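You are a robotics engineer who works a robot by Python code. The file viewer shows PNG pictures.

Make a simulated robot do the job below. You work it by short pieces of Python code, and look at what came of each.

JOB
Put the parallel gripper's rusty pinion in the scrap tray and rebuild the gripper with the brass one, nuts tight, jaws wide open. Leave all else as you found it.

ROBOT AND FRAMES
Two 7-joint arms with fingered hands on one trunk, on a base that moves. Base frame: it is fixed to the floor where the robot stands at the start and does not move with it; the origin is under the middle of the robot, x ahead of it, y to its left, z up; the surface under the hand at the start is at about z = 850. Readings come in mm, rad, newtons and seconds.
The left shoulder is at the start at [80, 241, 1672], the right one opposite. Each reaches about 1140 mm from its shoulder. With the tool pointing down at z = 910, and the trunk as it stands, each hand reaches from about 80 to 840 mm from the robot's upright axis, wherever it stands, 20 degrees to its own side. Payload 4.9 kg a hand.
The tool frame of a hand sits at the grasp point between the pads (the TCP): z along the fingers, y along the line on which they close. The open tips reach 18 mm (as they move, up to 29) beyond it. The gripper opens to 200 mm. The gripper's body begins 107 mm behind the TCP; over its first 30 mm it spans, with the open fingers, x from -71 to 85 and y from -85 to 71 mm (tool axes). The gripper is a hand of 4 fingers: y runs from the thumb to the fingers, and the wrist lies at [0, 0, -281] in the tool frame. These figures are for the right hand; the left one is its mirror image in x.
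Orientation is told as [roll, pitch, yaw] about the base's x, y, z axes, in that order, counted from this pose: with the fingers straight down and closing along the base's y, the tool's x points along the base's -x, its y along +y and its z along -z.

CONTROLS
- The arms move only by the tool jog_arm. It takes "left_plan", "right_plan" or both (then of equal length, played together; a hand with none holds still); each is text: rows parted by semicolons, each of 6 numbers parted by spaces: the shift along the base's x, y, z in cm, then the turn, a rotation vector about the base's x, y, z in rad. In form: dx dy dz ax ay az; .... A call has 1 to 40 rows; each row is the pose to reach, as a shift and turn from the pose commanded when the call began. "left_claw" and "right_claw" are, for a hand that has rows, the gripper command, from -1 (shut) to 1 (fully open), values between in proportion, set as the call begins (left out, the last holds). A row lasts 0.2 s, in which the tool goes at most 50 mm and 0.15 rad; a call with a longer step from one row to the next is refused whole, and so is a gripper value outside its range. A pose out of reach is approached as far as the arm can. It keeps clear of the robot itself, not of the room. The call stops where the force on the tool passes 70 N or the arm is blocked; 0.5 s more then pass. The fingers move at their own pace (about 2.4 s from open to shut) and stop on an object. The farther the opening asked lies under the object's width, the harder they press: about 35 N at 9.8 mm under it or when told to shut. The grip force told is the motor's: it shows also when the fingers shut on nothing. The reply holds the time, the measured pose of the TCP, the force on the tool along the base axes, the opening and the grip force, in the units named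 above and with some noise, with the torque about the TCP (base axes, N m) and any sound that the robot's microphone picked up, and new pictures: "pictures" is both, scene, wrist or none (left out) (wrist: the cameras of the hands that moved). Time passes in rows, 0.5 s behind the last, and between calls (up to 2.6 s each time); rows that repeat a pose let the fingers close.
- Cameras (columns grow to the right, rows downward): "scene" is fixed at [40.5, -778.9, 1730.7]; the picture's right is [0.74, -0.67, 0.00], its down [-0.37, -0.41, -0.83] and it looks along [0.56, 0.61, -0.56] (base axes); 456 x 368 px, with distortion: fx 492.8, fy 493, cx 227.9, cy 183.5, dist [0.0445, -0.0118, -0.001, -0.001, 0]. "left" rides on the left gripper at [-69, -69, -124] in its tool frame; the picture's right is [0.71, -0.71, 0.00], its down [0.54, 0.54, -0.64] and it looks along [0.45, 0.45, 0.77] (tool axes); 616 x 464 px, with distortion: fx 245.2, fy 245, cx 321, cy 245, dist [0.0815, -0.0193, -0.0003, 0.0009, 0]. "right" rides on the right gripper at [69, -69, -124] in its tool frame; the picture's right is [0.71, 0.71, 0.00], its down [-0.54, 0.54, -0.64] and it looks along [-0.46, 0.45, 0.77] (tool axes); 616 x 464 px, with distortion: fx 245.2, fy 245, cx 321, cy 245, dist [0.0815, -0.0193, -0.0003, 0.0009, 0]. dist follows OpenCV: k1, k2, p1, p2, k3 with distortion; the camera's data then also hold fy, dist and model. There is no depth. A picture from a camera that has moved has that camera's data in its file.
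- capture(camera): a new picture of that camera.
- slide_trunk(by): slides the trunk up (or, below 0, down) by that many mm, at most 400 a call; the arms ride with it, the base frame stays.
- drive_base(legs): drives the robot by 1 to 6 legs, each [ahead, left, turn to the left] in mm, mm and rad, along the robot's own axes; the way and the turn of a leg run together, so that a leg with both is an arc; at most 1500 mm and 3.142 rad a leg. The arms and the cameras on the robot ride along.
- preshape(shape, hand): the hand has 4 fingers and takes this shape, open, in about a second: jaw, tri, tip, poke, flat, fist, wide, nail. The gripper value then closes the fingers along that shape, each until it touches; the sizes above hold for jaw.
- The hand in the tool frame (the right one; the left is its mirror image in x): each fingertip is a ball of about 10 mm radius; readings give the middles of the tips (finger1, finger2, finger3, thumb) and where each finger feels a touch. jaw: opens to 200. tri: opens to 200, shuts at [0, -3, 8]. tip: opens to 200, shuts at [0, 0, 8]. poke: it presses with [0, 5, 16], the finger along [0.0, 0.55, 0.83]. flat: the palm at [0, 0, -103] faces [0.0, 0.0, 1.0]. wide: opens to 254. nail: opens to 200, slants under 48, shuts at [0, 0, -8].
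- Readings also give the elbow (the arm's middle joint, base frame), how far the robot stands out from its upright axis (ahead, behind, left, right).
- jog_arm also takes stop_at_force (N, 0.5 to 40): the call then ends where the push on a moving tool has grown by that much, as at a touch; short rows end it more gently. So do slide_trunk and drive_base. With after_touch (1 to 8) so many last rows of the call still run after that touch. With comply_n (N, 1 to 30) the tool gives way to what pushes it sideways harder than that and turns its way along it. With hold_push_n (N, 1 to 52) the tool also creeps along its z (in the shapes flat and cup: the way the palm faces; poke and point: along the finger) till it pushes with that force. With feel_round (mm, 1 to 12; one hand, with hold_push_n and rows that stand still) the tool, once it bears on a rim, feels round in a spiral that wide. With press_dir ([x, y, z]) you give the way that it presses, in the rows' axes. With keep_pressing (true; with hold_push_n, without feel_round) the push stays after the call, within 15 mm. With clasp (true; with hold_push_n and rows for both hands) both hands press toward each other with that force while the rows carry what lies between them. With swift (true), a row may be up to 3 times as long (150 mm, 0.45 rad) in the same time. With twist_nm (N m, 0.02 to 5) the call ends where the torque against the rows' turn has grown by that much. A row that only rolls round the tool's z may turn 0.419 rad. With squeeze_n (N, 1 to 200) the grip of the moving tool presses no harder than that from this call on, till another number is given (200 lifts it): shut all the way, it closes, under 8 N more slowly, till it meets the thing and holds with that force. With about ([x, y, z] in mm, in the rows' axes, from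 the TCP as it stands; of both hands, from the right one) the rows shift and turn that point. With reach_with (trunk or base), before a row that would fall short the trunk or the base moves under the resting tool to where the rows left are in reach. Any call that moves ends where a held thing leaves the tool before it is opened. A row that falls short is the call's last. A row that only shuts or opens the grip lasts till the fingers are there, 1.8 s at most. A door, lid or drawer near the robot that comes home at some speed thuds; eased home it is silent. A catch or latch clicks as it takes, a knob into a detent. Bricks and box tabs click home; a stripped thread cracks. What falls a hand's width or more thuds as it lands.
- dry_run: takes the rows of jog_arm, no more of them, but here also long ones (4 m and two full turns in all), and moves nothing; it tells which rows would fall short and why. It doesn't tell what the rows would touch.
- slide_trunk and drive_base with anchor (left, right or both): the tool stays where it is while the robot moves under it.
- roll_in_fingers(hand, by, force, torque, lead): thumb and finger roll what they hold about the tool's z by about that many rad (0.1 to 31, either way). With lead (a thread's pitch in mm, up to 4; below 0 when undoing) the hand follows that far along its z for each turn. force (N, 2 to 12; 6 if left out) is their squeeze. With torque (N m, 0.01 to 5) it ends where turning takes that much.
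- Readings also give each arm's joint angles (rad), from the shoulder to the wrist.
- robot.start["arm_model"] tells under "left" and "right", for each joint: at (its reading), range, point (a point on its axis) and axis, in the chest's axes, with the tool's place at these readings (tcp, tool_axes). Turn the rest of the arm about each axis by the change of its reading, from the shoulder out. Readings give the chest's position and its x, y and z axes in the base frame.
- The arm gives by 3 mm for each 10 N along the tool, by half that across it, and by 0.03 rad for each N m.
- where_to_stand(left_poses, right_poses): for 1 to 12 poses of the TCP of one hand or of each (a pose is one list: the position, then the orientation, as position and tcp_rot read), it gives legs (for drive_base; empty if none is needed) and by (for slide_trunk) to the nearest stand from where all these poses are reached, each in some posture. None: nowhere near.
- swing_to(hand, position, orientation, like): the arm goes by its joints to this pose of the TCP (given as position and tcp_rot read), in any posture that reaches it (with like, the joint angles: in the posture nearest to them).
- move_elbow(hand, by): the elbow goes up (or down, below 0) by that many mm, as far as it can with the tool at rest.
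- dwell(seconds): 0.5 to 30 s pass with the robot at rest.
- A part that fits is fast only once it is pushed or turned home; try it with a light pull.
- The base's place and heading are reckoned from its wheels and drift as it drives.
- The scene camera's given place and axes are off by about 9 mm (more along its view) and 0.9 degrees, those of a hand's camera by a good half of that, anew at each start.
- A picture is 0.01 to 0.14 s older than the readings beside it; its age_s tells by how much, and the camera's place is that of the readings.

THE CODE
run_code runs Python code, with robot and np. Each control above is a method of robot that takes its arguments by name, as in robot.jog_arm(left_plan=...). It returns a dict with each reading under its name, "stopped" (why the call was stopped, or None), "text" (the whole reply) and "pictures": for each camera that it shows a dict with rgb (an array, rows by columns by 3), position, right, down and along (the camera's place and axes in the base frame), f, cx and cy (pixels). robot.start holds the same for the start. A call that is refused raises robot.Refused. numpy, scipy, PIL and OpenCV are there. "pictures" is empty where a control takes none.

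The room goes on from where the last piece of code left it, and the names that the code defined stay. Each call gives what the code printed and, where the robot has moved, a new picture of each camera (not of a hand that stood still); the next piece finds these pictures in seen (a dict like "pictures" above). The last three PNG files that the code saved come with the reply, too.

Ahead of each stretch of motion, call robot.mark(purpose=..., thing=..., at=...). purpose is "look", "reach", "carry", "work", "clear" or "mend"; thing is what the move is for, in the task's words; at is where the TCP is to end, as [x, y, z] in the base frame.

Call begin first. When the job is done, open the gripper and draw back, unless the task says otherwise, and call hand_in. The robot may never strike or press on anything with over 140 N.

Request:
begin()

```text
The code runs in /workdir/runs/start0.
t: 0.0
left_position: [667.1, 254.1, 1113.5]
left_tcp_rot: [0.001, 0.002, 0.001]
left_wrist_force: [0.2, 0.2, -0.7]
left_torque: [-0.02, 0.02, 0.0]
left_width: 199.9
left_gripper_force: 0.1
left_shape: jaw
left_fingertips: [[-109.9, -0.3, 8.9], [-0.3, 110.1, 7.7], [110.7, -0.5, 7.9], [0.3, -109.6, 7.4]]
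left_joint angles: [-0.016, 0.34, 0.049, 1.658, -0.017, -1.993, 1.532]
left_elbow: [269.8, 240.7, 1261.9]
right_position: [719.8, -303.9, 1022.0]
right_tcp_rot: [0.001, 0.001, -0.001]
right_wrist_force: [-0.2, 0.1, 0.5]
right_torque: [0.0, 0.0, -0.02]
right_width: 200.1
right_gripper_force: 0.1
right_shape: jaw
right_fingertips: [[108.9, 0.1, 8.2], [0.1, 109.2, 7.9], [-109.6, 0.4, 8.1], [0.0, -109.3, 7.6]]
right_joint angles: [-0.091, 0.442, 0.286, 1.295, -0.122, -1.717, -1.759]
right_elbow: [308.4, -231.8, 1280.7]
trunk travel left (down, up): [-690.0, 150.0]
robot x, y, heading: [4.6, 2.4, -0.004]
stands out: [841.0, 300.0, 375.0, 426.0]
chest position: [7.2, -0.3, 1672.4]
chest axes: [[1.0, 0.0, -0.0044], [0.0, 1.0, 0.0001], [0.0044, -0.0001, 1.0]]
at 0 s; pictures: scene, right, left
```

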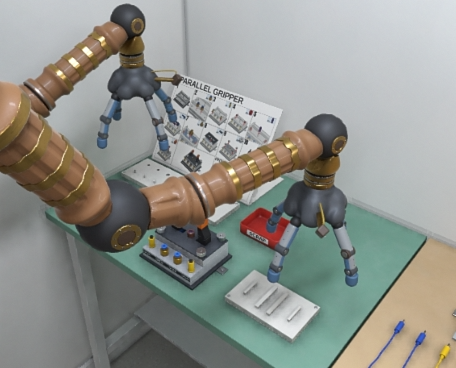

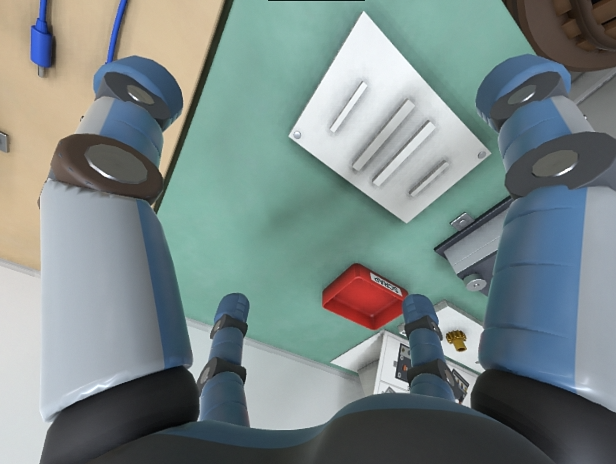

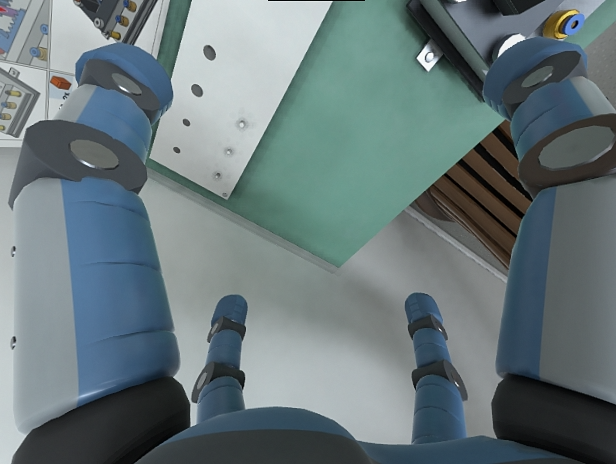

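```python
import cv2, os
from PIL import Image
print(os.getcwd())
print(robot.start.keys())
for k,v in robot.start['pictures'].items():
    print(k,{a:(b if a!='rgb' else b.shape) for a,b in v.items()})
def up(rgb,name,box=None,s=3):
    im=rgb
    if box: 
        x0,y0,x1,y1=box; im=rgb[y0:y1,x0:x1]
    im=cv2.resize(im,None,fx=s,fy=s,interpolation=cv2.INTER_CUBIC)
    Image.fromarray(im).save(name)
P=robot.start['pictures']
up(P['scene']['rgb'],'a.png',(100,60,340,350),4)
up(P['right']['rgb'],'b.png',None,2)
up(P['left']['rgb'],'c.png',None,2)
print(robot.start['arm_model'])
```

```text
/workdir/runs/start0
dict_keys(['stopped', 'text', 't', 'left_position', 'left_tcp_rot', 'left_wrist_force', 'left_torque', 'left_width', 'left_gripper_force', 'left_shape', 'left_fingertips', 'left_joint angles', 'left_elbow', 'right_position', 'right_tcp_rot', 'right_wrist_force', 'right_torque', 'right_width', 'right_gripper_force', 'right_shape', 'right_fingertips', 'right_joint angles', 'right_elbow', 'trunk travel left (down, up)', 'robot x, y, heading', 'stands out', 'chest position', 'chest axes', 'pictures', 'arm_model'])
scene {'position': array([  40.5, -778.9, 1730.7]), 'right': array([ 0.7405, -0.6721,  0.    ]), 'down': array([-0.3746, -0.4127, -0.8303]), 'along': array([ 0.558 ,  0.6148, -0.5573]), 'f': 492.8, 'cx': 227.9, 'cy': 183.5, 'fy': 493.0, 'dist': array([ 0.0445, -0.0118, -0.001 , -0.001 ,  0.    ]), 'model': 'radial', 'age_s': 0.053, 'rgb': (368, 456, 3)}
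right {'position': array([ 650.2, -375.6, 1145.6]), 'right': array([-0.7072,  0.707 ,  0.0013]), 'down': array([0.5431, 0.542 , 0.6412]), 'along': array([ 0.4527,  0.4542, -0.7674]), 'f': 245.2, 'cx': 321.0, 'cy': 245.0, 'fy': 245.0, 'dist': array([ 0.0815, -0.0193, -0.0003,  0.0009,  0.    ]), 'model': 'radial', 'age_s': 0.039, 'rgb': (464, 616, 3)}
left {'position': array([ 734.8,  184.4, 1237.6]), 'right': array([-7.073e-01, -7.069e-01,  7.000e-04]), 'down': array([-0.5409,  0.5418,  0.6433]), 'along': array([-0.4552,  0.4546, -0.7656]), 'f': 245.2, 'cx': 321.0, 'cy': 245.0, 'fy': 245.0, 'dist': array([ 0.0815, -0.0193, -0.0003,  0.0009,  0.    ]), 'model': 'radial', 'age_s': 0.024, 'rgb': (464, 616, 3)}
{'left': {'at': [-0.01571, 0.33947, 0.04869, 1.65806, -0.01763, -1.99369, 1.5331], 'range': [[-1.8675, 1.8675], [-1.15192, 2.16421], [-2.56563, 2.56563], [0.03491, 2.56563], [-2.86234, 2.86234], [-2.00713, 2.00713], [-3.00197, 3.00197]], 'point': [[72.1, 241.1, 110.8], [72.6, 241.1, 0.5], [117.8, 240.4, -125.9], [262.3, 240.1, -406.6], [399.5, 244.6, -389.1], [654.4, 254.2, -271.8], [655.0, 254.2, -341.8]], 'axis': [[-0.0044, 0.0001, 1.0], [-0.0157, -0.9999, 0.0], [-0.3371, 0.0053, 0.9414], [0.0301, -0.9994, 0.0164], [-0.908, -0.0342, -0.4176], [0.0375, -0.9993, 0.0004], [-0.0079, 0.0001, 1.0]], 'slides': [False, False, False, False, False, False, False], 'tcp': [656.6, 254.1, -552.5], 'tool_axes': [[-1.0, 0.0002, -0.0079], [0.0002, 1.0, -0.0001], [0.0079, -0.0001, -1.0]]}, 'right': {'at': [-0.09023, 0.44192, 0.28693, 1.29486, -0.12217, -1.71671, -1.75894], 'range': [[-1.8675, 1.8675], [-1.15192, 2.16421], [-2.56563, 2.56563], [0.03491, 2.56563], [-2.86234, 2.86234], [-2.00713, 2.00713], [-3.00197, 3.00197]], 'point': [[72.1, -240.8, 110.8], [72.6, -240.8, 0.5], [130.3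, -235.6, -120.5], [301.6, -232.0, -385.7], [436.9, -252.7, -406.2], [709.4, -304.8, -363.3], [710.0, -304.8, -433.3]], 'axis': [[0.0044, -0.0001, -1.0], [0.0901, -0.9959, 0.0005], [0.43, 0.0385, -0.902], [-0.1678, -0.9783, -0.1217], [0.9707, -0.1855, 0.1527], [-0.1875, -0.9823, -0.0013], [0.0076, -0.0001, -1.0]], 'slides': [False, False, False, False, False, False, False], 'tcp': [711.6, -304.8, -644.0], 'tool_axes': [[-1.0, 0.0004, -0.0076], [0.0004, 1.0, -0.0001], [0.0076, -0.0001, -1.0]]}}
at 0 s; pictures: a.png, b.png, c.png
```

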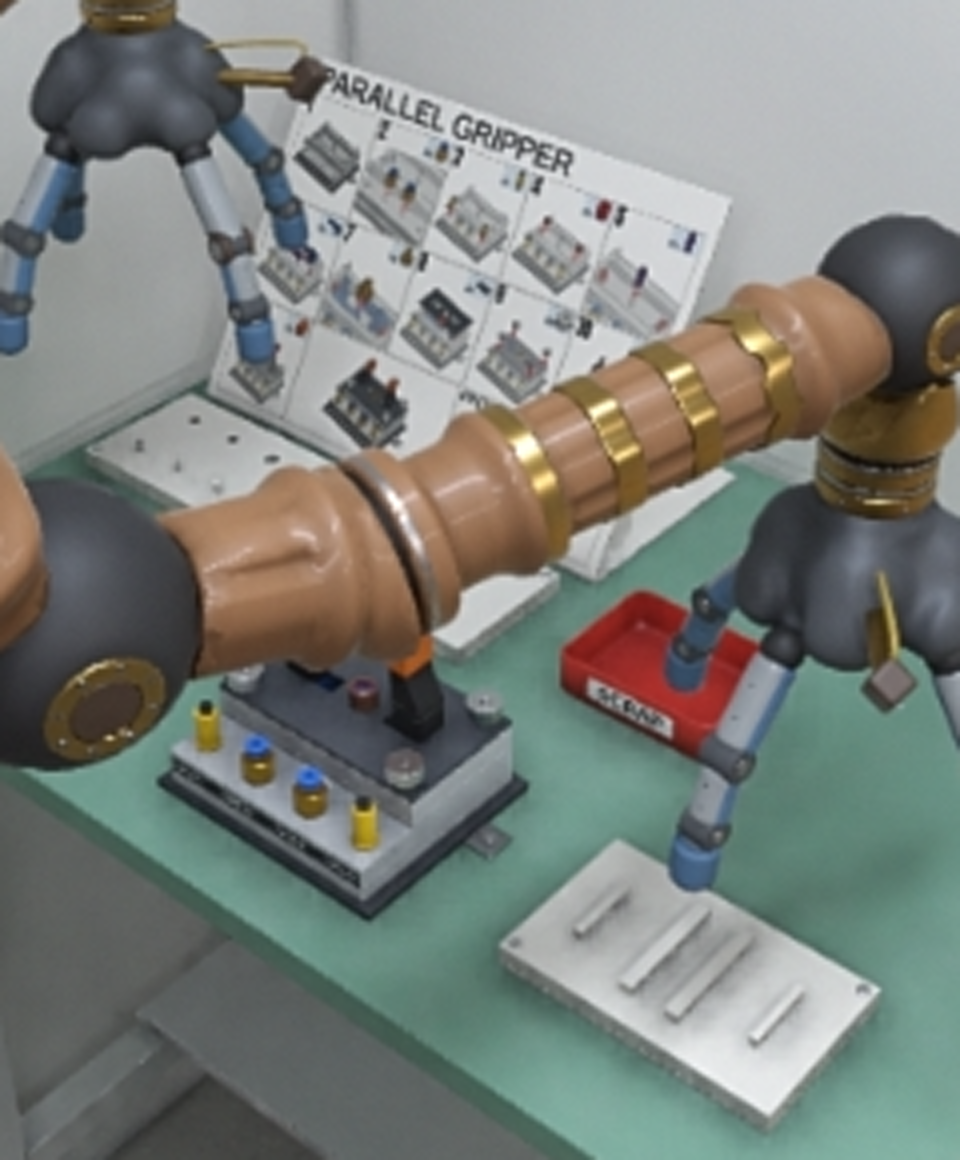

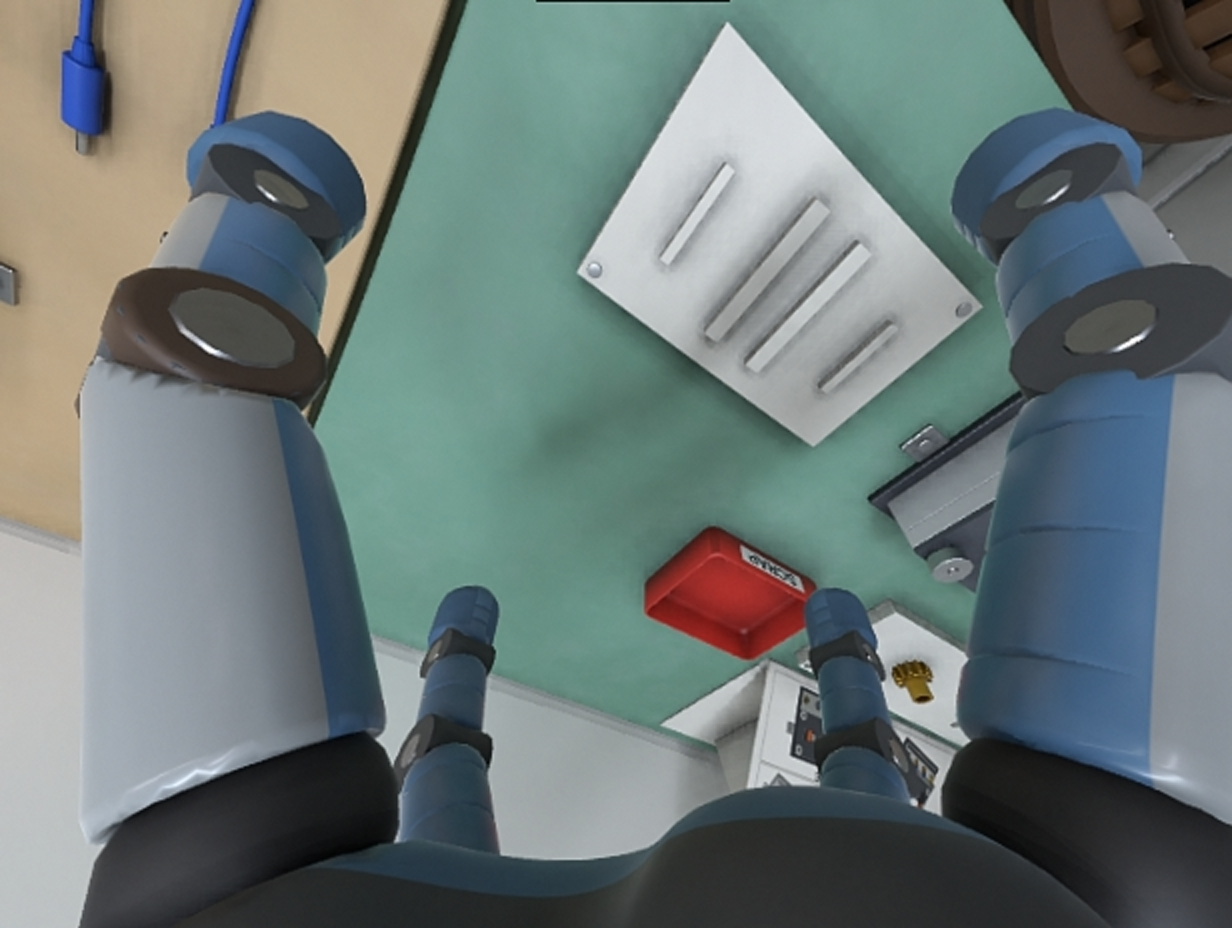

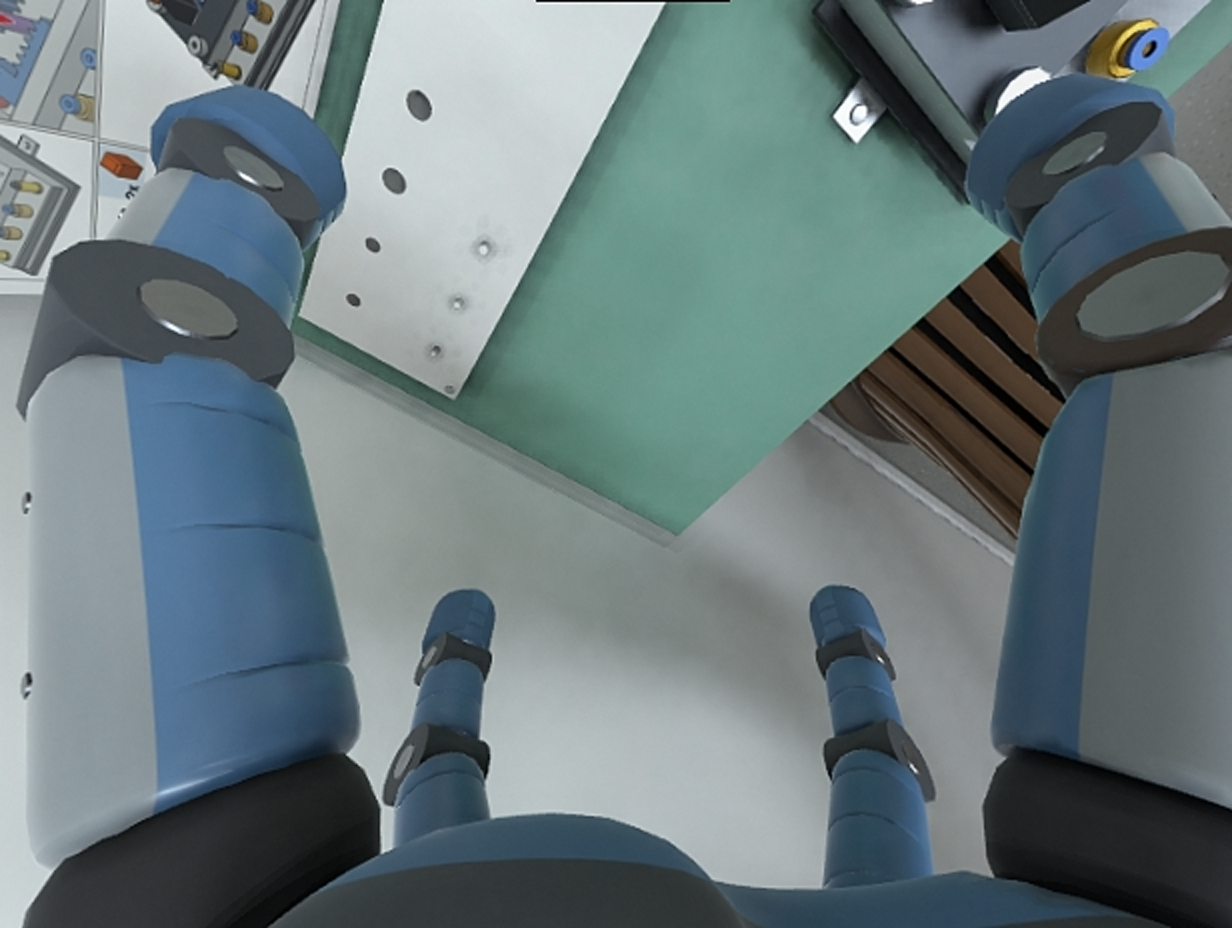

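```python
from scipy.spatial.transform import Rotation as Rot
np.set_printoptions(precision=1,suppress=True,linewidth=160)
def Kof(c): return np.array([[c['f'],0,c['cx']],[0,c['fy'],c['cy']],[0,0,1.]])
def Rof(c): return np.array([c['right'],c['down'],c['along']])
def ray(c,u,v):
    p=cv2.undistortPointsIter(np.array([[[u,v]]],float),Kof(c),np.array(c['dist']),None,None,(3,100,1e-9))[0,0]
    d=Rof(c).T@np.array([p[0],p[1],1.]); return d/np.linalg.norm(d)
def onz(c,u,v,z):
    d=ray(c,u,v); o=np.array(c['position']); return o+d*(z-o[2])/d[2]
def proj(c,X):
    X=np.atleast_2d(np.array(X,float)); Y=(Rof(c)@(X-c['position']).T).T
    return cv2.projectPoints(Y,np.zeros(3),np.zeros(3),Kof(c),np.array(c['dist']))[0][:,0]
def tri(obs):
    A=np.zeros((3,3));b=np.zeros(3)
    for c,u,v in obs:
        d=ray(c,u,v);M=np.eye(3)-np.outer(d,d);A+=M;b+=M@c['position']
    X=np.linalg.solve(A,b)
    return X,[float(np.round(np.linalg.norm(np.cross(X-c['position'],ray(c,u,v))),1)) for c,u,v in obs]
S0,R0,L0=P['scene'],P['right'],P['left']
def s4(x,y): return (100+(x+.5)/4-.5,60+(y+.5)/4-.5)
def h2(x,y): return ((x+.5)/2-.5,(y+.5)/2-.5)
print('plate screws',tri([(S0,*s4(515,943)),(R0,*h2(963,310))]),tri([(S0,*s4(863,990)),(R0,*h2(595,269))]))
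print('tab',tri([(S0,*s4(488,840)),(R0,*h2(925,443))]))
print('nut',tri([(S0,*s4(484,702)),(R0,*h2(952,568))]))
print('base corner',tri([(S0,*s4(527,786)),(R0,*h2(868,498))]))
for n,p in dict(basefront=(370,910),baseleft=(160,780),baseright=(527,786)).items(): print(n,onz(S0,*s4(*p),860))
for n,p in dict(nutFR=(404,765),nutBR=(484,702),nutFL=(243,675),pin=(363,688)).items(): print(n,onz(S0,*s4(*p),915))
for n,p in dict(t1=(562,650),t2=(640,592),t3=(715,722)).items(): print(n,onz(S0,*s4(*p),875))
for n,p in dict(c1=(208,385),c2=(600,575),wp1=(88,448),wp2=(190,393),wp3=(460,650),wp4=(555,575)).items(): print(n,onz(S0,*s4(*p),860))
print('brass',onz(R0,*h2(912,675),870))
print('ltab',onz(L0,*h2(860,112),853))
print('lcorner',onz(L0,*h2(455,399),862),onz(L0,*h2(300,316),862))
```

```text
plate screws (array([ 596.3, -168.8,  855.9]), [0.7, 0.7]) (array([ 724.9, -332.2,  854.6]), [3.9, 3.9])
tab (array([651.8, -81.6, 842. ]), [0.3, 0.3])
nut (array([685.5, -40.3, 913.7]), [0.9, 0.9])
base corner (array([707.6, -57.8, 838.2]), [0.2, 0.2])
basefront [547.3 -92.3 860. ]
baseleft [518.8  90.  860. ]
baseright [691.5 -75.1 860. ]
nutFR [607.1 -54.5 915. ]
nutBR [683.5 -42.6 915. ]
nutFL [585.3  83.8 915. ]
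pin [634.9  20.6 915. ]
t1 [792.6  -1.  875. ]
t2 [881.   10.1 875. ]
t3 [ 815.1 -125.2  875. ]
c1 [832.2 485.2 860. ]
c2 [888.8  59.  860. ]
wp1 [701.1 467.5 860. ]
wp2 [813.1 484.5 860. ]
wp3 [752.2  61.3 860. ]
wp4 [863.8  81.6 860. ]
brass [792.2 156.7 870. ]
ltab [624.3 109.2 853. ]
lcorner [697.2 448.4 862. ] [813.2 467.9 862. ]
at 0 s; pictures: none, as the robot has not moved
```

```python
RD=np.diag([-1.,1,-1])
def Rm(rpy): return Rot.from_euler('xyz',rpy).as_matrix()@RD
def rpy(R): return Rot.from_matrix(R@RD).as_euler('xyz')
st=dict(robot.start)
LOG=[]
def upd(r):
    for k,v in r.items():
        if k!='pictures': st[k]=v
    LOG.append({k:v for k,v in r.items() if k!='pictures'})
    return r
def pos(h): return np.array(st[h+'_position'],float)
def ori(h): return Rm(st[h+'_tcp_rot'])
def show(r,hands=('left','right')):
    print('t',r['t'],'stopped:',r['stopped'])
    for h in hands:
        print(' ',h,'p',r[h+'_position'],'rot',r[h+'_tcp_rot'],'F',r[h+'_wrist_force'],'T',r[h+'_torque'],'w',r[h+'_width'],'gf',r[h+'_gripper_force'])
    known=('t:','left_','right_','trunk travel','robot x','stands out','chest ')
    for l in r['text'].split('\n'):
        if not l.startswith(known) or 'touch' in l: print('  |',l)
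from scipy.interpolate import PchipInterpolator
def rows_path(p0,Rs,wps,vmax=40.,wmax=0.13,n=None,blend=25.):
    # wps: list of (pos,R); smooth path with rounded corners, eased ends
    pts=[np.r_[np.zeros(6)]]
    prev=np.zeros(3)
    for p,R in wps:
        rv=Rot.from_matrix(R@Rs.T).as_rotvec() if R is not None else prev
        prev=rv
        pts.append(np.r_[np.array(p,float)-p0,rv])
    pts=np.array(pts)
    W=np.r_[np.ones(3)/vmax,np.ones(3)/wmax]
    def ln(d): return max(np.linalg.norm(d[:3])/vmax,np.linalg.norm(d[3:])/wmax)
    dense=[pts[0]]
    for i in range(1,len(pts)):
        if i<len(pts)-1:
            a=pts[i-1]-pts[i];b=pts[i+1]-pts[i]
            fa=min(.5,blend/max(np.linalg.norm(a[:3]),1e-6));fb=min(.5,blend/max(np.linalg.norm(b[:3]),1e-6))
            A=pts[i]+a*fa;B=pts[i]+b*fb
            for t in np.linspace(0,1,12): dense.append((1-t)**2*A+2*t*(1-t)*pts[i]+t*t*B)
        else: dense.append(pts[i])
    dense=np.array(dense); s=np.r_[0,np.cumsum([ln(d)+1e-9 for d in np.diff(dense,axis=0)])]
    L=s[-1]
    if n is None: n=int(np.ceil(L))+2 if L>1.5 else max(1,int(np.ceil(L*1.5)))
    v=np.ones(n)
    if n>=5: v[0]=v[-1]=.3; v[1]=v[-2]=.75
    elif n>=3: v[0]=v[-1]=.6
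    sv=np.cumsum(v)/v.sum()*L
    return np.array([[np.interp(x,s,dense[:,k]) for k in range(6)] for x in sv])
def txt(rows): return '; '.join('%.3f %.3f %.3f %.4f %.4f %.4f'%(r[0]/10,r[1]/10,r[2]/10,*r[3:]) for r in rows)
CAMT={'left':(np.array([-69,-69,-124.]),),'right':(np.array([69,-69,-124.]),)}
for h,c in (('left',L0),('right',R0)):
    R=ori(h); print(h,R.T@(c['position']-pos(h)),np.round((R.T@Rof(c).T).T,3).tolist())
CT={h:(ori(h).T@(c['position']-pos(h)),(ori(h).T@Rof(c).T).T) for h,c in (('left',L0),('right',R0))}
def virt(h,p,R):
    c=dict(L0); c['position']=np.array(p)+R@CT[h][0]; A=(R@CT[h][1].T).T; c['right'],c['down'],c['along']=A; return c
# chart top corners
u=np.array([np.cos(.14),np.sin(.14),0]); v=np.array([-u[1],u[0],0])
def onplane(c,px,p0,n):
    d=ray(c,*px);o=c['position'];return o+d*((p0-o)@n)/(d@n)
bl=onz(S0,*s4(208,385),850); br=onz(S0,*s4(600,575),850)
tl=onplane(S0,s4(318,58),bl,v); tr=onplane(S0,s4(730,198),br,v)
print(bl,br,tl,tr)
```

```text
left [ -67.4  -69.6 -124.3] [[0.708, -0.706, 0.0], [0.542, 0.543, -0.642], [0.453, 0.454, 0.767]]
right [  69.7  -71.6 -123.6] [[0.708, 0.706, 0.0], [-0.542, 0.543, -0.641], [-0.453, 0.454, 0.767]]
[841.3 499.8 850. ] [898.5  68.6 850. ] [ 996.7  521.7 1101.3] [1041.6   88.8 1108.8]
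at 0 s; pictures: none, as the robot has not moved
```

```python
Cc=(bl+br+tl+tr)/4
nrm=np.cross(br-bl,tl-bl); nrm/=np.linalg.norm(nrm); print(Cc,nrm*100)
cam=Cc+nrm*285
Rg=Rot.from_rotvec(-v*np.radians(30)).as_matrix()@Rm([0,0,0.14-np.radians(135)])
pg=cam-Rg@CT['left'][0]
c=virt('left',pg,Rg); print(pg,rpy(Rg)*57.3,proj(c,[bl,br,tl,tr]))
for t in st['left_fingertips']: print((pg+Rg@np.array(t)-Cc)@nrm)
rows=rows_path(pos('left'),ori('left'),[(pg,Rg)])
print(len(rows)); print(robot.dry_run(left_plan=txt(rows))['text'])
```

```text
[944.5 294.7 977.5] [-84.1 -11.2  52.9]
[ 849.7  281.7 1069.2] [  22.2   20.7 -122.9] [[545.9  32.5]
 [ 90.1  29.3]
 [496.1 314.6]
 [132.8 320.4]]
157.9610921503788
85.91442037413742
86.69010484691229
160.0609140520457
20
every row is in reach
left fingertips at the last pose, as now bent (base frame): [[796.0, 196.0, 1025.0], [929.0, 214.0, 1102.0], [908.0, 369.0, 1102.0], [774.0, 350.0, 1025.0]]
at 0 s; pictures: scene
```

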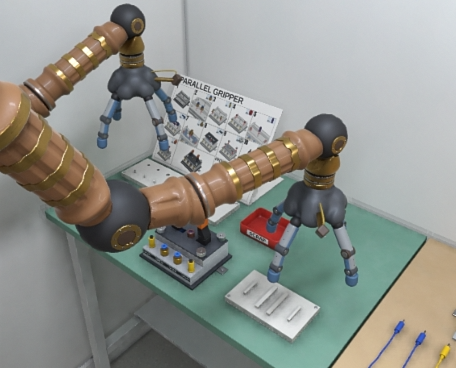

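```python
cam=Cc+nrm*345+v*8
Rg=Rot.from_rotvec(-v*np.radians(28)).as_matrix()@Rm([0,0,0.14-np.radians(135)])
pg=cam-Rg@CT['left'][0]
c=virt('left',pg,Rg); print(pg,proj(c,[bl,br,tl,tr]))
rows=rows_path(pos('left'),ori('left'),[(pg,Rg)])
robot.mark(purpose='look',thing='the parallel gripper build chart',at=pg.tolist())
r=upd(robot.jog_arm(left_plan=txt(rows))); show(r)
L1=robot.capture(camera='left')['pictures']['left']
up(L1['rgb'],'a.png',(120,0,520,330),4)
```

```text
[ 796.   282.7 1095.9] [[489.1  78.7]
 [134.4  76. ]
 [462.3 303.9]
 [157.9 308. ]]
t 4.5 stopped: None
  left p [793.4, 282.3, 1095.3] rot [0.358, 0.337, -2.155] F [-0.3, -0.5, 0.6] T [0.02, 0.0, 0.0] w 199.9 gf 0.0
  right p [719.6, -304.0, 1022.0] rot [0.001, 0.001, -0.001] F [-0.4, -0.1, -0.6] T [-0.03, 0.0, 0.0] w 200.1 gf 0.1
  | left joints allow a turn about the tool's z of: [4.014, -3.84]
at 5 s; pictures: scene, left, a.png
```

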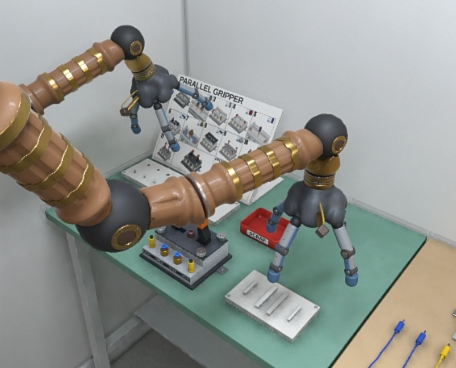

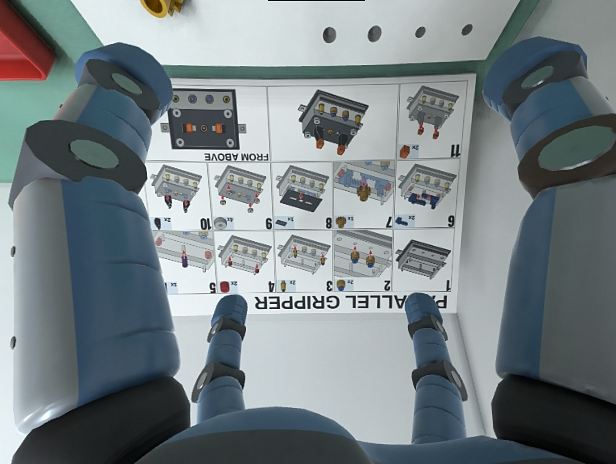

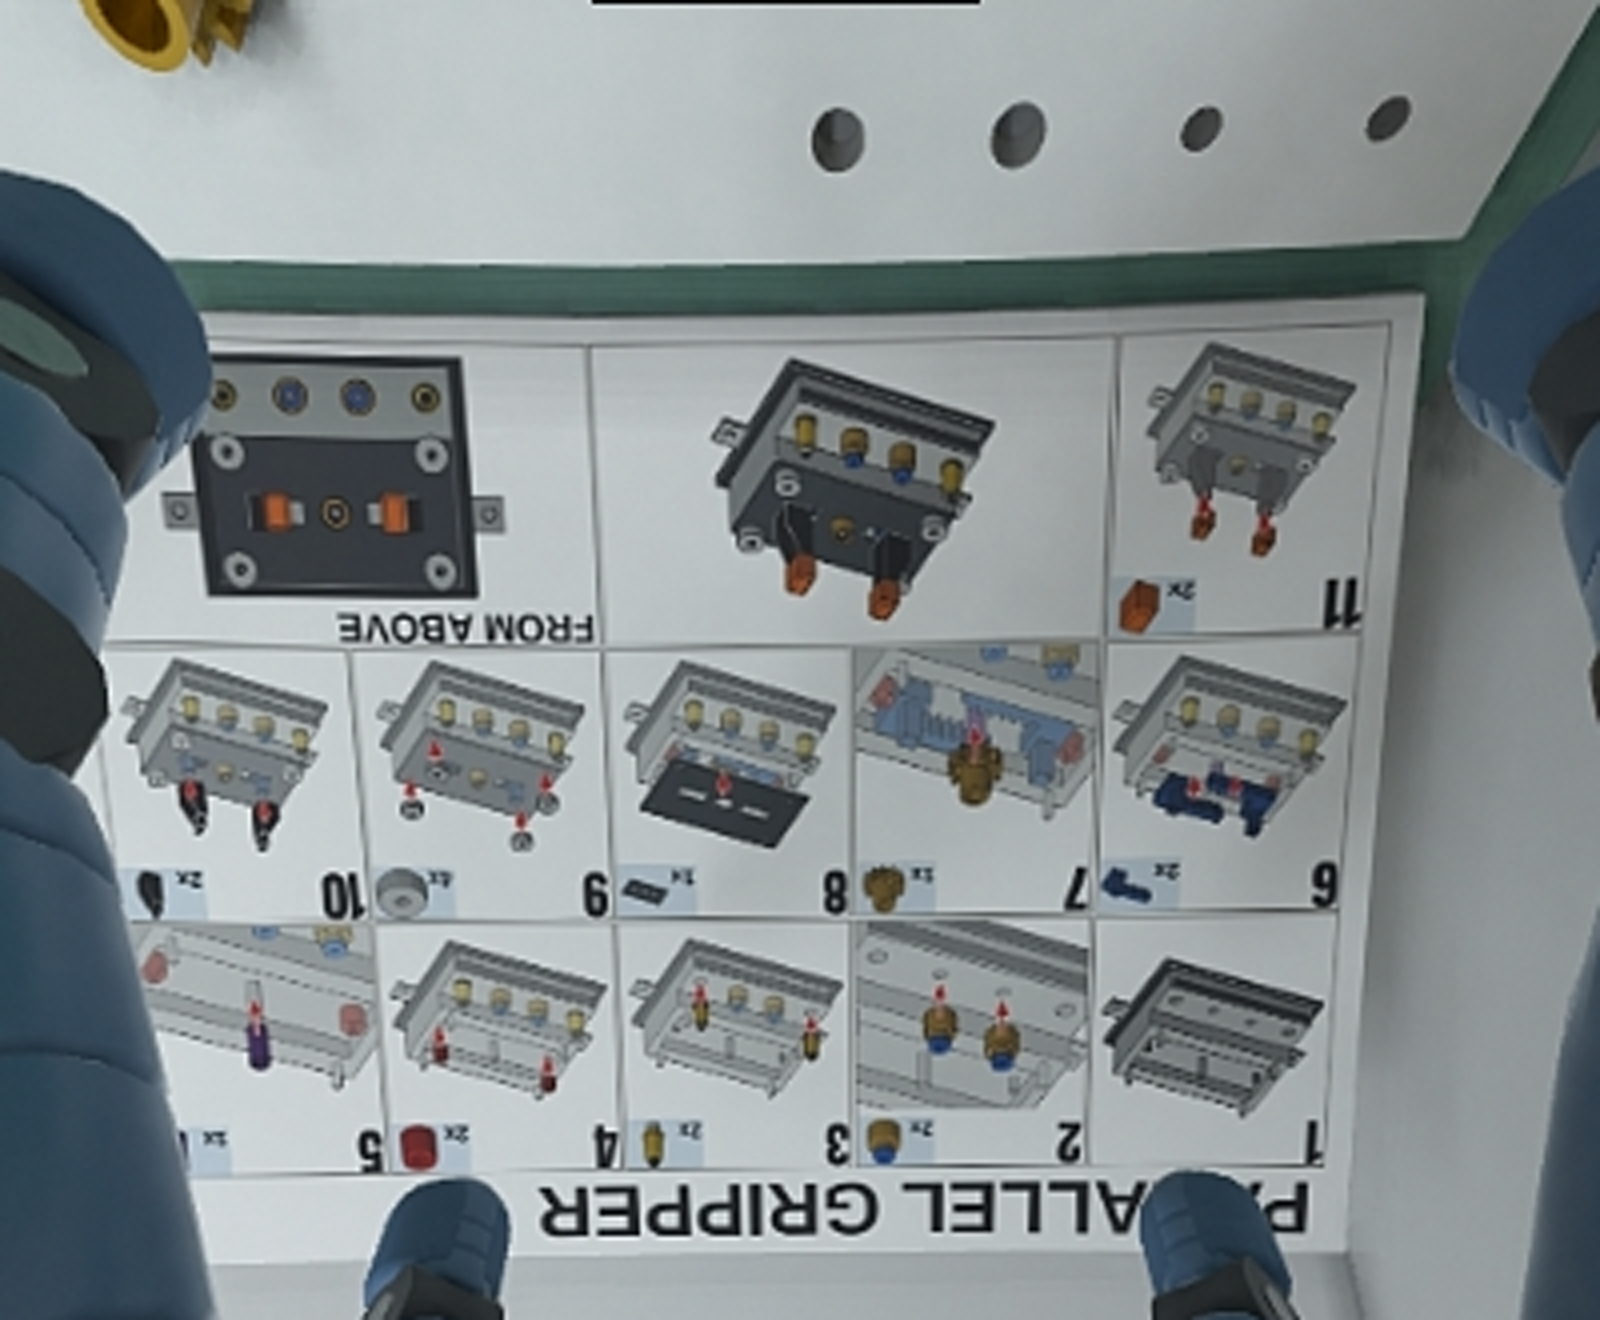

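```python
def cap(name,n=4):
    cs=[robot.capture(camera=name)['pictures'][name] for i in range(n)]
    c=dict(cs[-1]); c['rgb']=np.mean([x['rgb'].astype(float) for x in cs],0).round().astype(np.uint8)
    c['position']=np.mean([x['position'] for x in cs],0)
    for k in ('right','down','along'):
        a=np.mean([x[k] for x in cs],0); c[k]=a/np.linalg.norm(a)
    return c
L1=cap('left',8)
def upr(rgb,name,box,s,g=1.0):
    x0,y0,x1,y1=box; im=rgb[y0:y1,x0:x1][::-1,::-1]
    im=(255*(im/255.)**g).astype(np.uint8)
    Image.fromarray(im).resize((im.shape[1]*s,im.shape[0]*s),Image.LANCZOS).save(name)
upr(L1['rgb'],'a.png',(325,155,465,235),10,.8)
upr(L1['rgb'],'b.png',(140,155,340,235),8,.8)
upr(L1['rgb'],'c.png',(155,80,400,165),6,.7)
print(robot.capture(camera='left')['t'] if 't' in robot.capture(camera='left') else None)
```

```text
None
at 5 s; pictures: a.png, b.png, c.png
```

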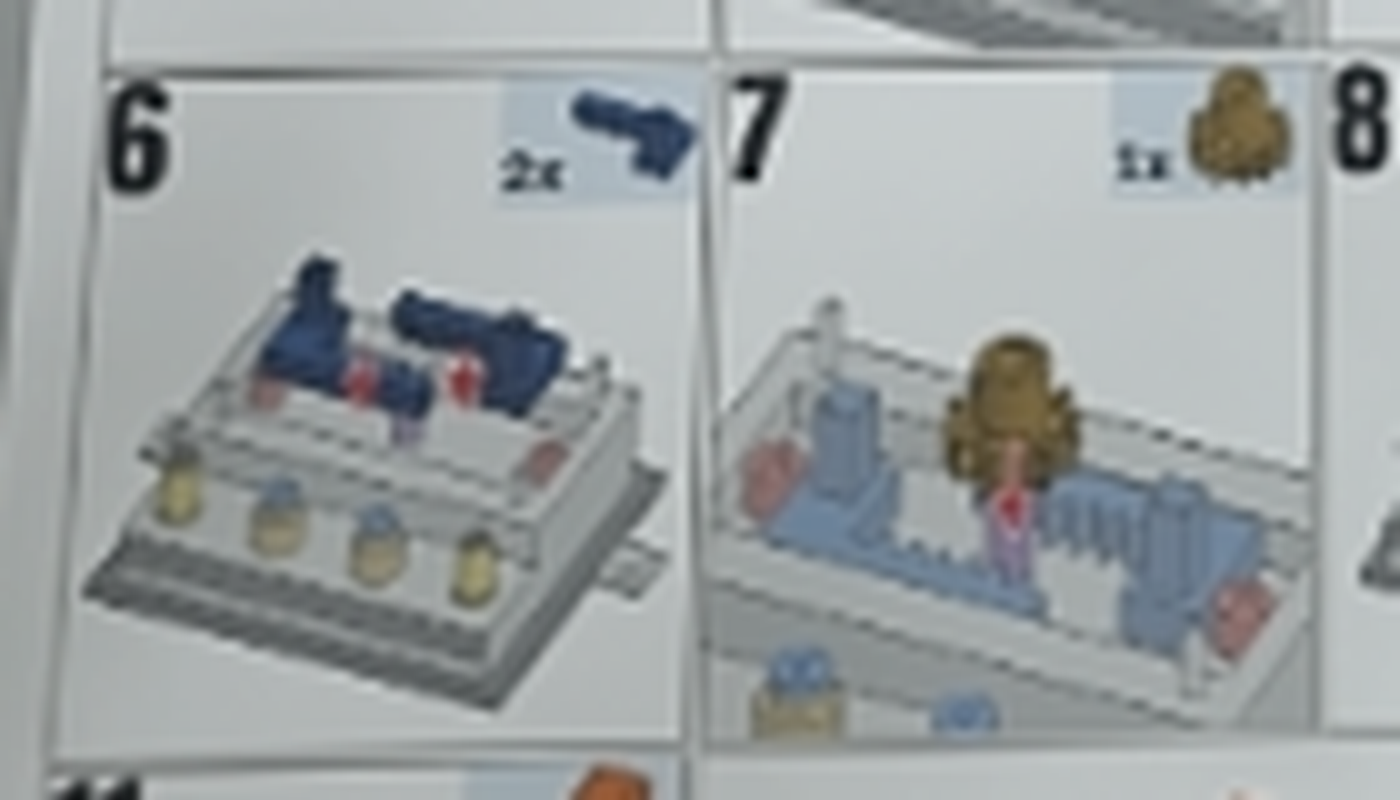

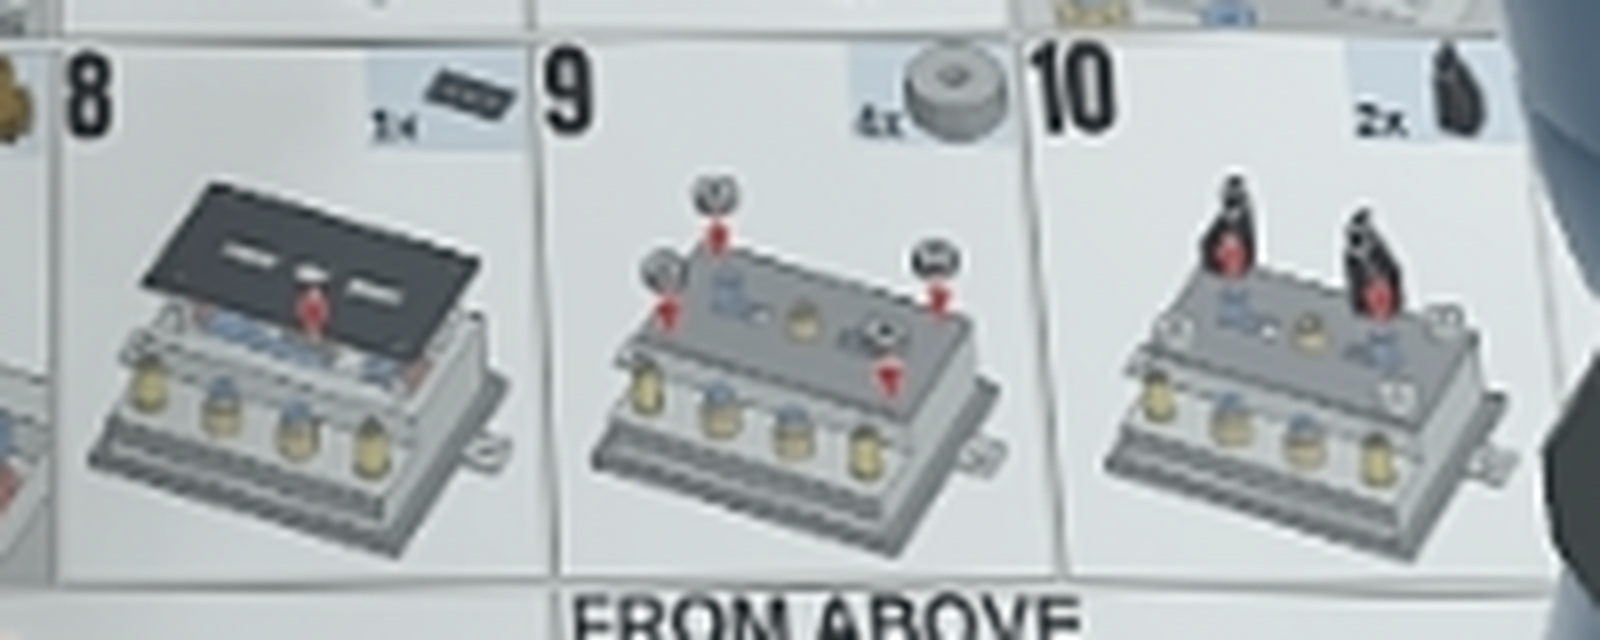

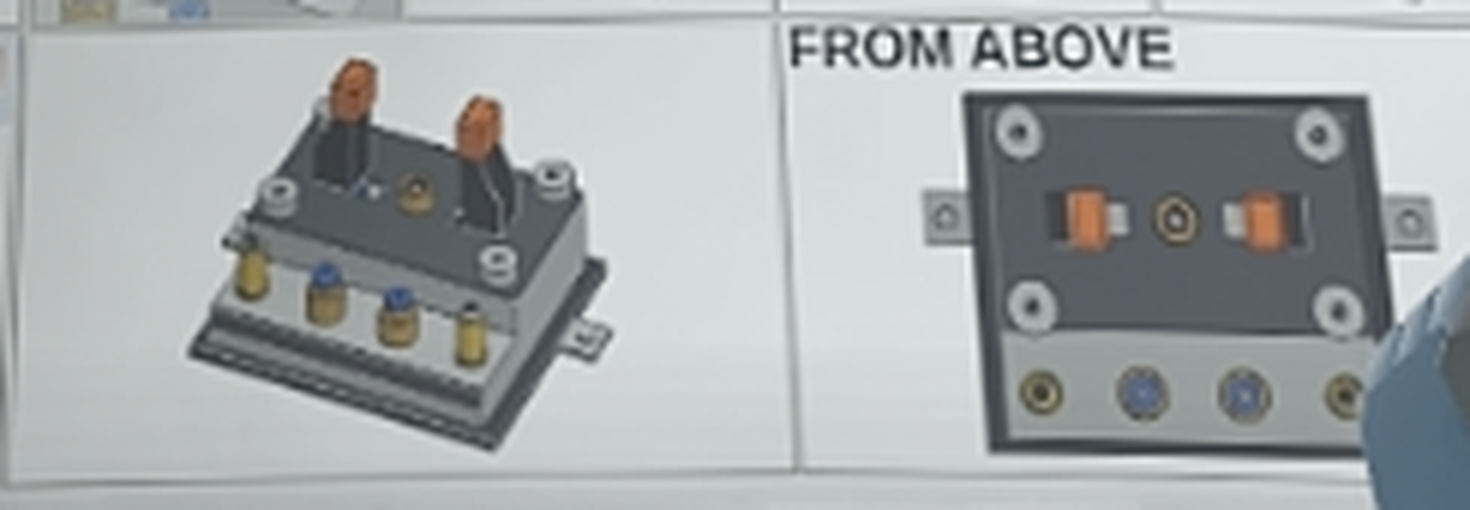

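```python
print(tri([(L1,120+135/4,15/4),(R0,*h2(921,697))]))
y=0.14-np.pi/2
def W(l,r):
    kw={}
    if l: kw['left_poses']=[list(p)+[0,0,y] for p in l]
    if r: kw['right_poses']=[list(p)+[0,0,y] for p in r]
    o=robot.where_to_stand(**kw); print(o if o is None or 'text' not in o else o['text'])
fx=[(600,-55,920),(685,-40,920),(585,85,920),(670,95,920),(635,15,1030)]
W(fx+[(800,160,885)],None)
W(None,fx+[(840,-60,900),(660,-250,880)])
W(None,fx+[(840,-60,900),(660,-250,880),(800,160,885)])
W(fx+[(800,160,885),(840,-60,900),(660,-250,880)],None)
W(fx+[(800,160,885)],fx+[(840,-60,900),(660,-250,880)])
print(st['stands out'],st['chest position'],st['left_joint angles'])
# table front edge
print(onz(S0,*s4(0,765),845),onz(S0,*s4(560,1130),845),onz(L0,*h2(680,537),845),onz(L0,*h2(1005,240),845))
```

```text
(array([791.9, 145.3, 898.7]), [1.7, 1.7])
legs: [[75.0, 0.0, 0.0]]
by: -300.0
legs: [[150.0, 75.0, 0.0]]
by: -200.0
legs: [[150.0, 75.0, 0.0]]
by: -300.0
legs: [[150.0, -150.0, 0.0]]
by: -200.0
legs: [[150.0, 0.0, 0.0]]
by: -200.0
[895.0, 300.0, 384.0, 426.0] [7.3, -0.1, 1672.4] [0.291, 0.319, -0.323, 1.58, 0.014, -1.398, -0.602]
[456.7 189.2 845. ] [ 530.4 -277.2  845. ] [422.5 436.2 845. ] [483.8  73.1 845. ]
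at 5 s; pictures: scene
```

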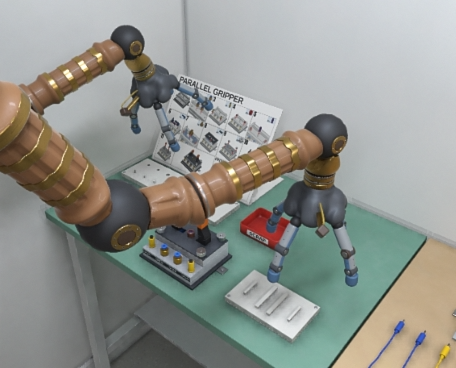

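```python
from scipy.optimize import least_squares
AM=robot.start['arm_model']
def fk(h,q,chest=None,ax=None):
    m=AM[h]; R=np.eye(3); t=np.zeros(3); pts=[]
    for i in range(7):
        a=np.array(m['axis'][i]);a/=np.linalg.norm(a);p=np.array(m['point'][i])
        pts.append(R@p+t)
        Ri=Rot.from_rotvec(a*(q[i]-m['at'][i])).as_matrix()
        t=R@(p-Ri@p)+t; R=R@Ri
    P_=R@np.array(m['tcp'])+t; RR=R@np.array(m['tool_axes']).T
    ch=np.array(st['chest position'] if chest is None else chest); A=np.array(st['chest axes']).T
    return A@P_+ch,A@RR,[A@x+ch for x in pts]
for h in ('left','right'): print(fk(h,st[h+'_joint angles'])[0],pos(h))
def ik(h,p,R,chest,q0):
    rg=np.array(AM[h]['range'])
    def f(q):
        P_,RR,_=fk(h,q,chest); return np.r_[P_-p,Rot.from_matrix(RR@R.T).as_rotvec()*300,(q[2]-0.1)*.5]
    o=least_squares(f,np.clip(q0,rg[:,0]+1e-3,rg[:,1]-1e-3),bounds=(rg[:,0],rg[:,1])); return o.x,np.linalg.norm(o.fun[:6])
Ry=Rm([0,0,y])
for dx,dz in ((0,-150),(100,-50),(100,-100),(130,-50)):
    print('stand',dx,dz)
    for h,p in [('left',(800,150,890)),('left',(585,85,920)),('left',(620,60,1030)),('right',(830,-60,900)),('right',(600,-55,920)),('right',(635,15,1030)),('right',(660,-250,880)),('right',(792,146,890))]:
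        q,e=ik(h,np.array(p,float),Ry,[7+dx,0,1672+dz],np.array([0,.4,.1,1.3,0,-1.6,0]))
        print('  ',h,p,np.round(q,2).tolist(),round(e,1))
```

```text
[ 790.3  282.6 1100. ] [ 793.4  282.3 1095.3]
[ 716.  -305.4 1025.4] [ 719.6 -304.  1022. ]
stand 0 -150
   left (800, 150, 890) [-0.17, 0.68, 0.1, 0.92, -0.06, -1.6, 0.23] 0.0
   left (585, 85, 920) [-0.39, 0.2, 0.1, 1.74, -0.02, -1.94, 0.42] 0.0
   left (620, 60, 1030) [0.46, 0.61, -1.1, 1.77, 0.6, -2.01, 0.97] 0.0
   right (830, -60, 900) [-0.27, 0.86, 0.1, 0.62, -0.08, -1.48, 0.07] 0.0
   right (600, -55, 920) [-0.43, 0.25, 0.1, 1.67, -0.03, -1.92, 0.18] 0.0
   right (635, 15, 1030) [0.18, 0.6, -0.87, 1.64, 0.5, -2.01, 0.69] 0.0
   right (660, -250, 880) [-0.06, 0.29, 0.1, 1.51, -0.03, -1.8, -0.18] 0.0
   right (792, 146, 890) [-0.47, 1.07, -0.26, 0.19, 0.24, -1.22, 0.38] 14.9
stand 100 -50
   left (800, 150, 890) [-0.21, 0.41, 0.1, 1.12, -0.04, -1.53, 0.26] 0.0
   left (585, 85, 920) [-0.47, -0.05, 0.1, 1.78, 0.0, -1.74, 0.51] 0.0
   left (620, 60, 1030) [-0.48, 0.09, 0.1, 1.9, -0.01, -1.99, 0.52] 0.0
   right (830, -60, 900) [-0.32, 0.55, 0.1, 0.93, -0.05, -1.47, 0.1] 0.0
   right (600, -55, 920) [-0.52, 0.01, 0.1, 1.72, -0.0, -1.73, 0.28] 0.0
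   right (635, 15, 1030) [-0.6, 0.19, 0.1, 1.77, -0.02, -1.96, 0.35] 0.0
   right (660, -250, 880) [-0.08, 0.06, 0.1, 1.57, -0.01, -1.63, -0.16] 0.0
   right (792, 146, 890) [-0.59, 0.77, 0.1, 0.5, -0.07, -1.28, 0.4] 0.0
stand 100 -100
   left (800, 150, 890) [-0.21, 0.4, 0.1, 1.26, -0.04, -1.66, 0.26] 0.0
   left (585, 85, 920) [-0.47, -0.03, 0.1, 1.89, 0.0, -1.86, 0.51] 0.0
   left (620, 60, 1030) [0.74, 0.44, -1.4, 1.98, 0.48, -2.01, 1.0] 0.0
   right (830, -60, 900) [-0.33, 0.53, 0.1, 1.08, -0.05, -1.61, 0.1] 0.0
   right (600, -55, 920) [-0.51, 0.02, 0.1, 1.83, -0.0, -1.85, 0.27] 0.0
   right (635, 15, 1030) [0.37, 0.42, -1.12, 1.85, 0.41, -2.01, 0.75] 0.0
   right (660, -250, 880) [-0.08, 0.06, 0.1, 1.69, -0.01, -1.75, -0.16] 0.0
   right (792, 146, 890) [-0.6, 0.7, 0.1, 0.77, -0.06, -1.47, 0.39] 0.0
stand 130 -50
   left (800, 150, 890) [-0.22, 0.33, 0.1, 1.24, -0.03, -1.57, 0.27] 0.0
   left (585, 85, 920) [-0.5, -0.11, 0.1, 1.85, 0.01, -1.74, 0.55] 0.0
   left (620, 60, 1030) [-0.51, 0.03, 0.1, 1.97, -0.0, -2.0, 0.55] 0.0
   right (830, -60, 900) [-0.34, 0.46, 0.1, 1.07, -0.04, -1.53, 0.12] 0.0
   right (600, -55, 920) [-0.55, -0.05, 0.1, 1.79, 0.01, -1.74, 0.31] 0.0
   right (635, 15, 1030) [-0.63, 0.14, 0.1, 1.85, -0.01, -1.98, 0.39] 0.0
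   right (660, -250, 880) [-0.08, -0.01, 0.1, 1.65, 0.0, -1.64, -0.16] 0.0
   right (792, 146, 890) [-0.63, 0.65, 0.1, 0.74, -0.06, -1.38, 0.42] 0.0
at 5 s; pictures: none, as the robot has not moved
```

```python
robot.mark(purpose='reach',thing='the parallel gripper (step up to the bench)',at=pos('right').tolist())
r=upd(robot.drive_base(legs=[[120,0,0]],anchor='both')); show(r)
r=upd(robot.slide_trunk(by=-50,anchor='both')); show(r)
print(r['text'])
```

```text
t 7.4 stopped: None
  left p [793.6, 284.0, 1094.7] rot [0.358, 0.337, -2.155] F [-0.3, -0.4, 1.0] T [0.07, 0.01, -0.03] w 199.9 gf 0.0
  right p [718.5, -303.1, 1021.2] rot [0.001, 0.001, 0.001] F [0.6, 0.0, 0.8] T [-0.01, 0.01, 0.02] w 200.1 gf 0.0
t 8.7 stopped: None
  left p [793.3, 284.2, 1094.9] rot [0.358, 0.336, -2.151] F [-0.7, -0.4, -0.7] T [-0.01, 0.0, -0.02] w 199.9 gf 0.1
  right p [718.8, -303.9, 1022.7] rot [0.001, -0.001, -0.001] F [-0.7, 0.1, 0.5] T [-0.01, -0.02, 0.0] w 200.1 gf 0.0
t: 8.7
left_position: [793.3, 284.2, 1094.9]
left_tcp_rot: [0.358, 0.336, -2.151]
left_wrist_force: [-0.7, -0.4, -0.7]
left_torque: [-0.01, 0.0, -0.02]
left_width: 199.9
left_gripper_force: 0.1
left_shape: jaw
left_fingertips: [[-109.9, -0.3, 8.9], [-0.3, 110.1, 7.7], [110.7, -0.5, 7.9], [0.3, -109.6, 7.4]]
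left_joint angles: [0.323, 0.093, -0.291, 1.993, -0.026, -1.595, -0.679]
left_elbow: [279.1, 257.2, 1180.5]
right_position: [718.8, -303.9, 1022.7]
right_tcp_rot: [0.001, -0.001, -0.001]
right_wrist_force: [-0.7, 0.1, 0.5]
right_torque: [-0.01, -0.02, 0.0]
right_width: 200.1
right_gripper_force: 0.0
right_shape: jaw
right_fingertips: [[108.9, 0.1, 8.2], [0.1, 109.2, 7.9], [-109.6, 0.4, 8.1], [0.0, -109.3, 7.6]]
right_joint angles: [-0.119, 0.188, 0.279, 1.773, -0.056, -1.95, -1.745]
right_elbow: [319.3, -235.6, 1191.3]
trunk travel left (down, up): [-640.0, 200.0]
robot x, y, heading: [117.7, -0.3, 0.0]
stands out: [775.0, 300.0, 384.0, 426.0]
chest position: [123.2, 0.8, 1622.2]
chest axes: [[1.0, 0.0016, -0.0036], [-0.0016, 1.0, 0.0], [0.0036, 0.0, 1.0]]
at 9 s; pictures: scene, left
```

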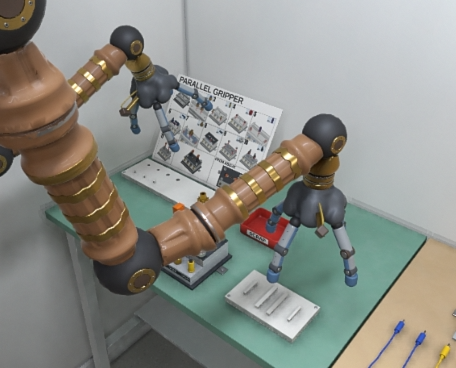

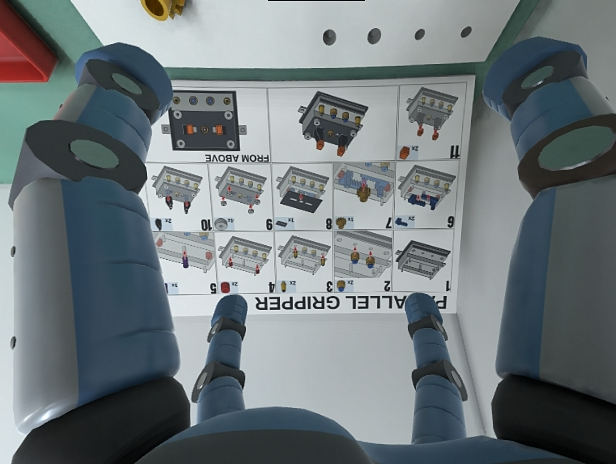

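```python
S1=cap('scene',6)
up(S1['rgb'],'a.png',(150,170,300,300),7)
for z in (960,975,990,1005): print(z,onz(S1,179,206,z))
pr=np.array([650,-125,1035.]); Rr=Rm([0,0,-0.15])
c=virt('right',pr,Rr); print(proj(c,[(607,-55,915),(685,-40,915),(585,84,915),(665,97,915),(635,20,915),(640,-20,985),(630,60,985)]))
pl=np.array([500,305,1070.])
rr=rows_path(pos('right'),ori('right'),[(pr,Rr)],n=10); rl=rows_path(pos('left'),ori('left'),[(pl,None)],n=10)
print(robot.dry_run(left_plan=txt(rl),right_plan=txt(rr))['text'])
```

```text
960 [645.9  79.1 960. ]
975 [634.1  62.4 975. ]
990 [622.3  45.7 990. ]
1005 [ 610.5   29.  1005. ]
[[402.1 172.8]
 [360.9 229.4]
 [499.1 224.2]
 [445.6 267.5]
 [426.8 226.1]
 [419.1 252.5]
 [480.2 281.7]]
every row is in reach
left fingertips at the last pose, as now bent (base frame): [[444.0, 218.0, 1028.0], [581.0, 238.0, 1101.0], [559.0, 392.0, 1101.0], [422.0, 372.0, 1028.0]]
right fingertips at the last pose, as now bent (base frame): [[540.0, -108.0, 1027.0], [664.0, -17.0, 1027.0], [756.0, -140.0, 1027.0], [632.0, -233.0, 1027.0]]
at 9 s; pictures: scene, a.png
```

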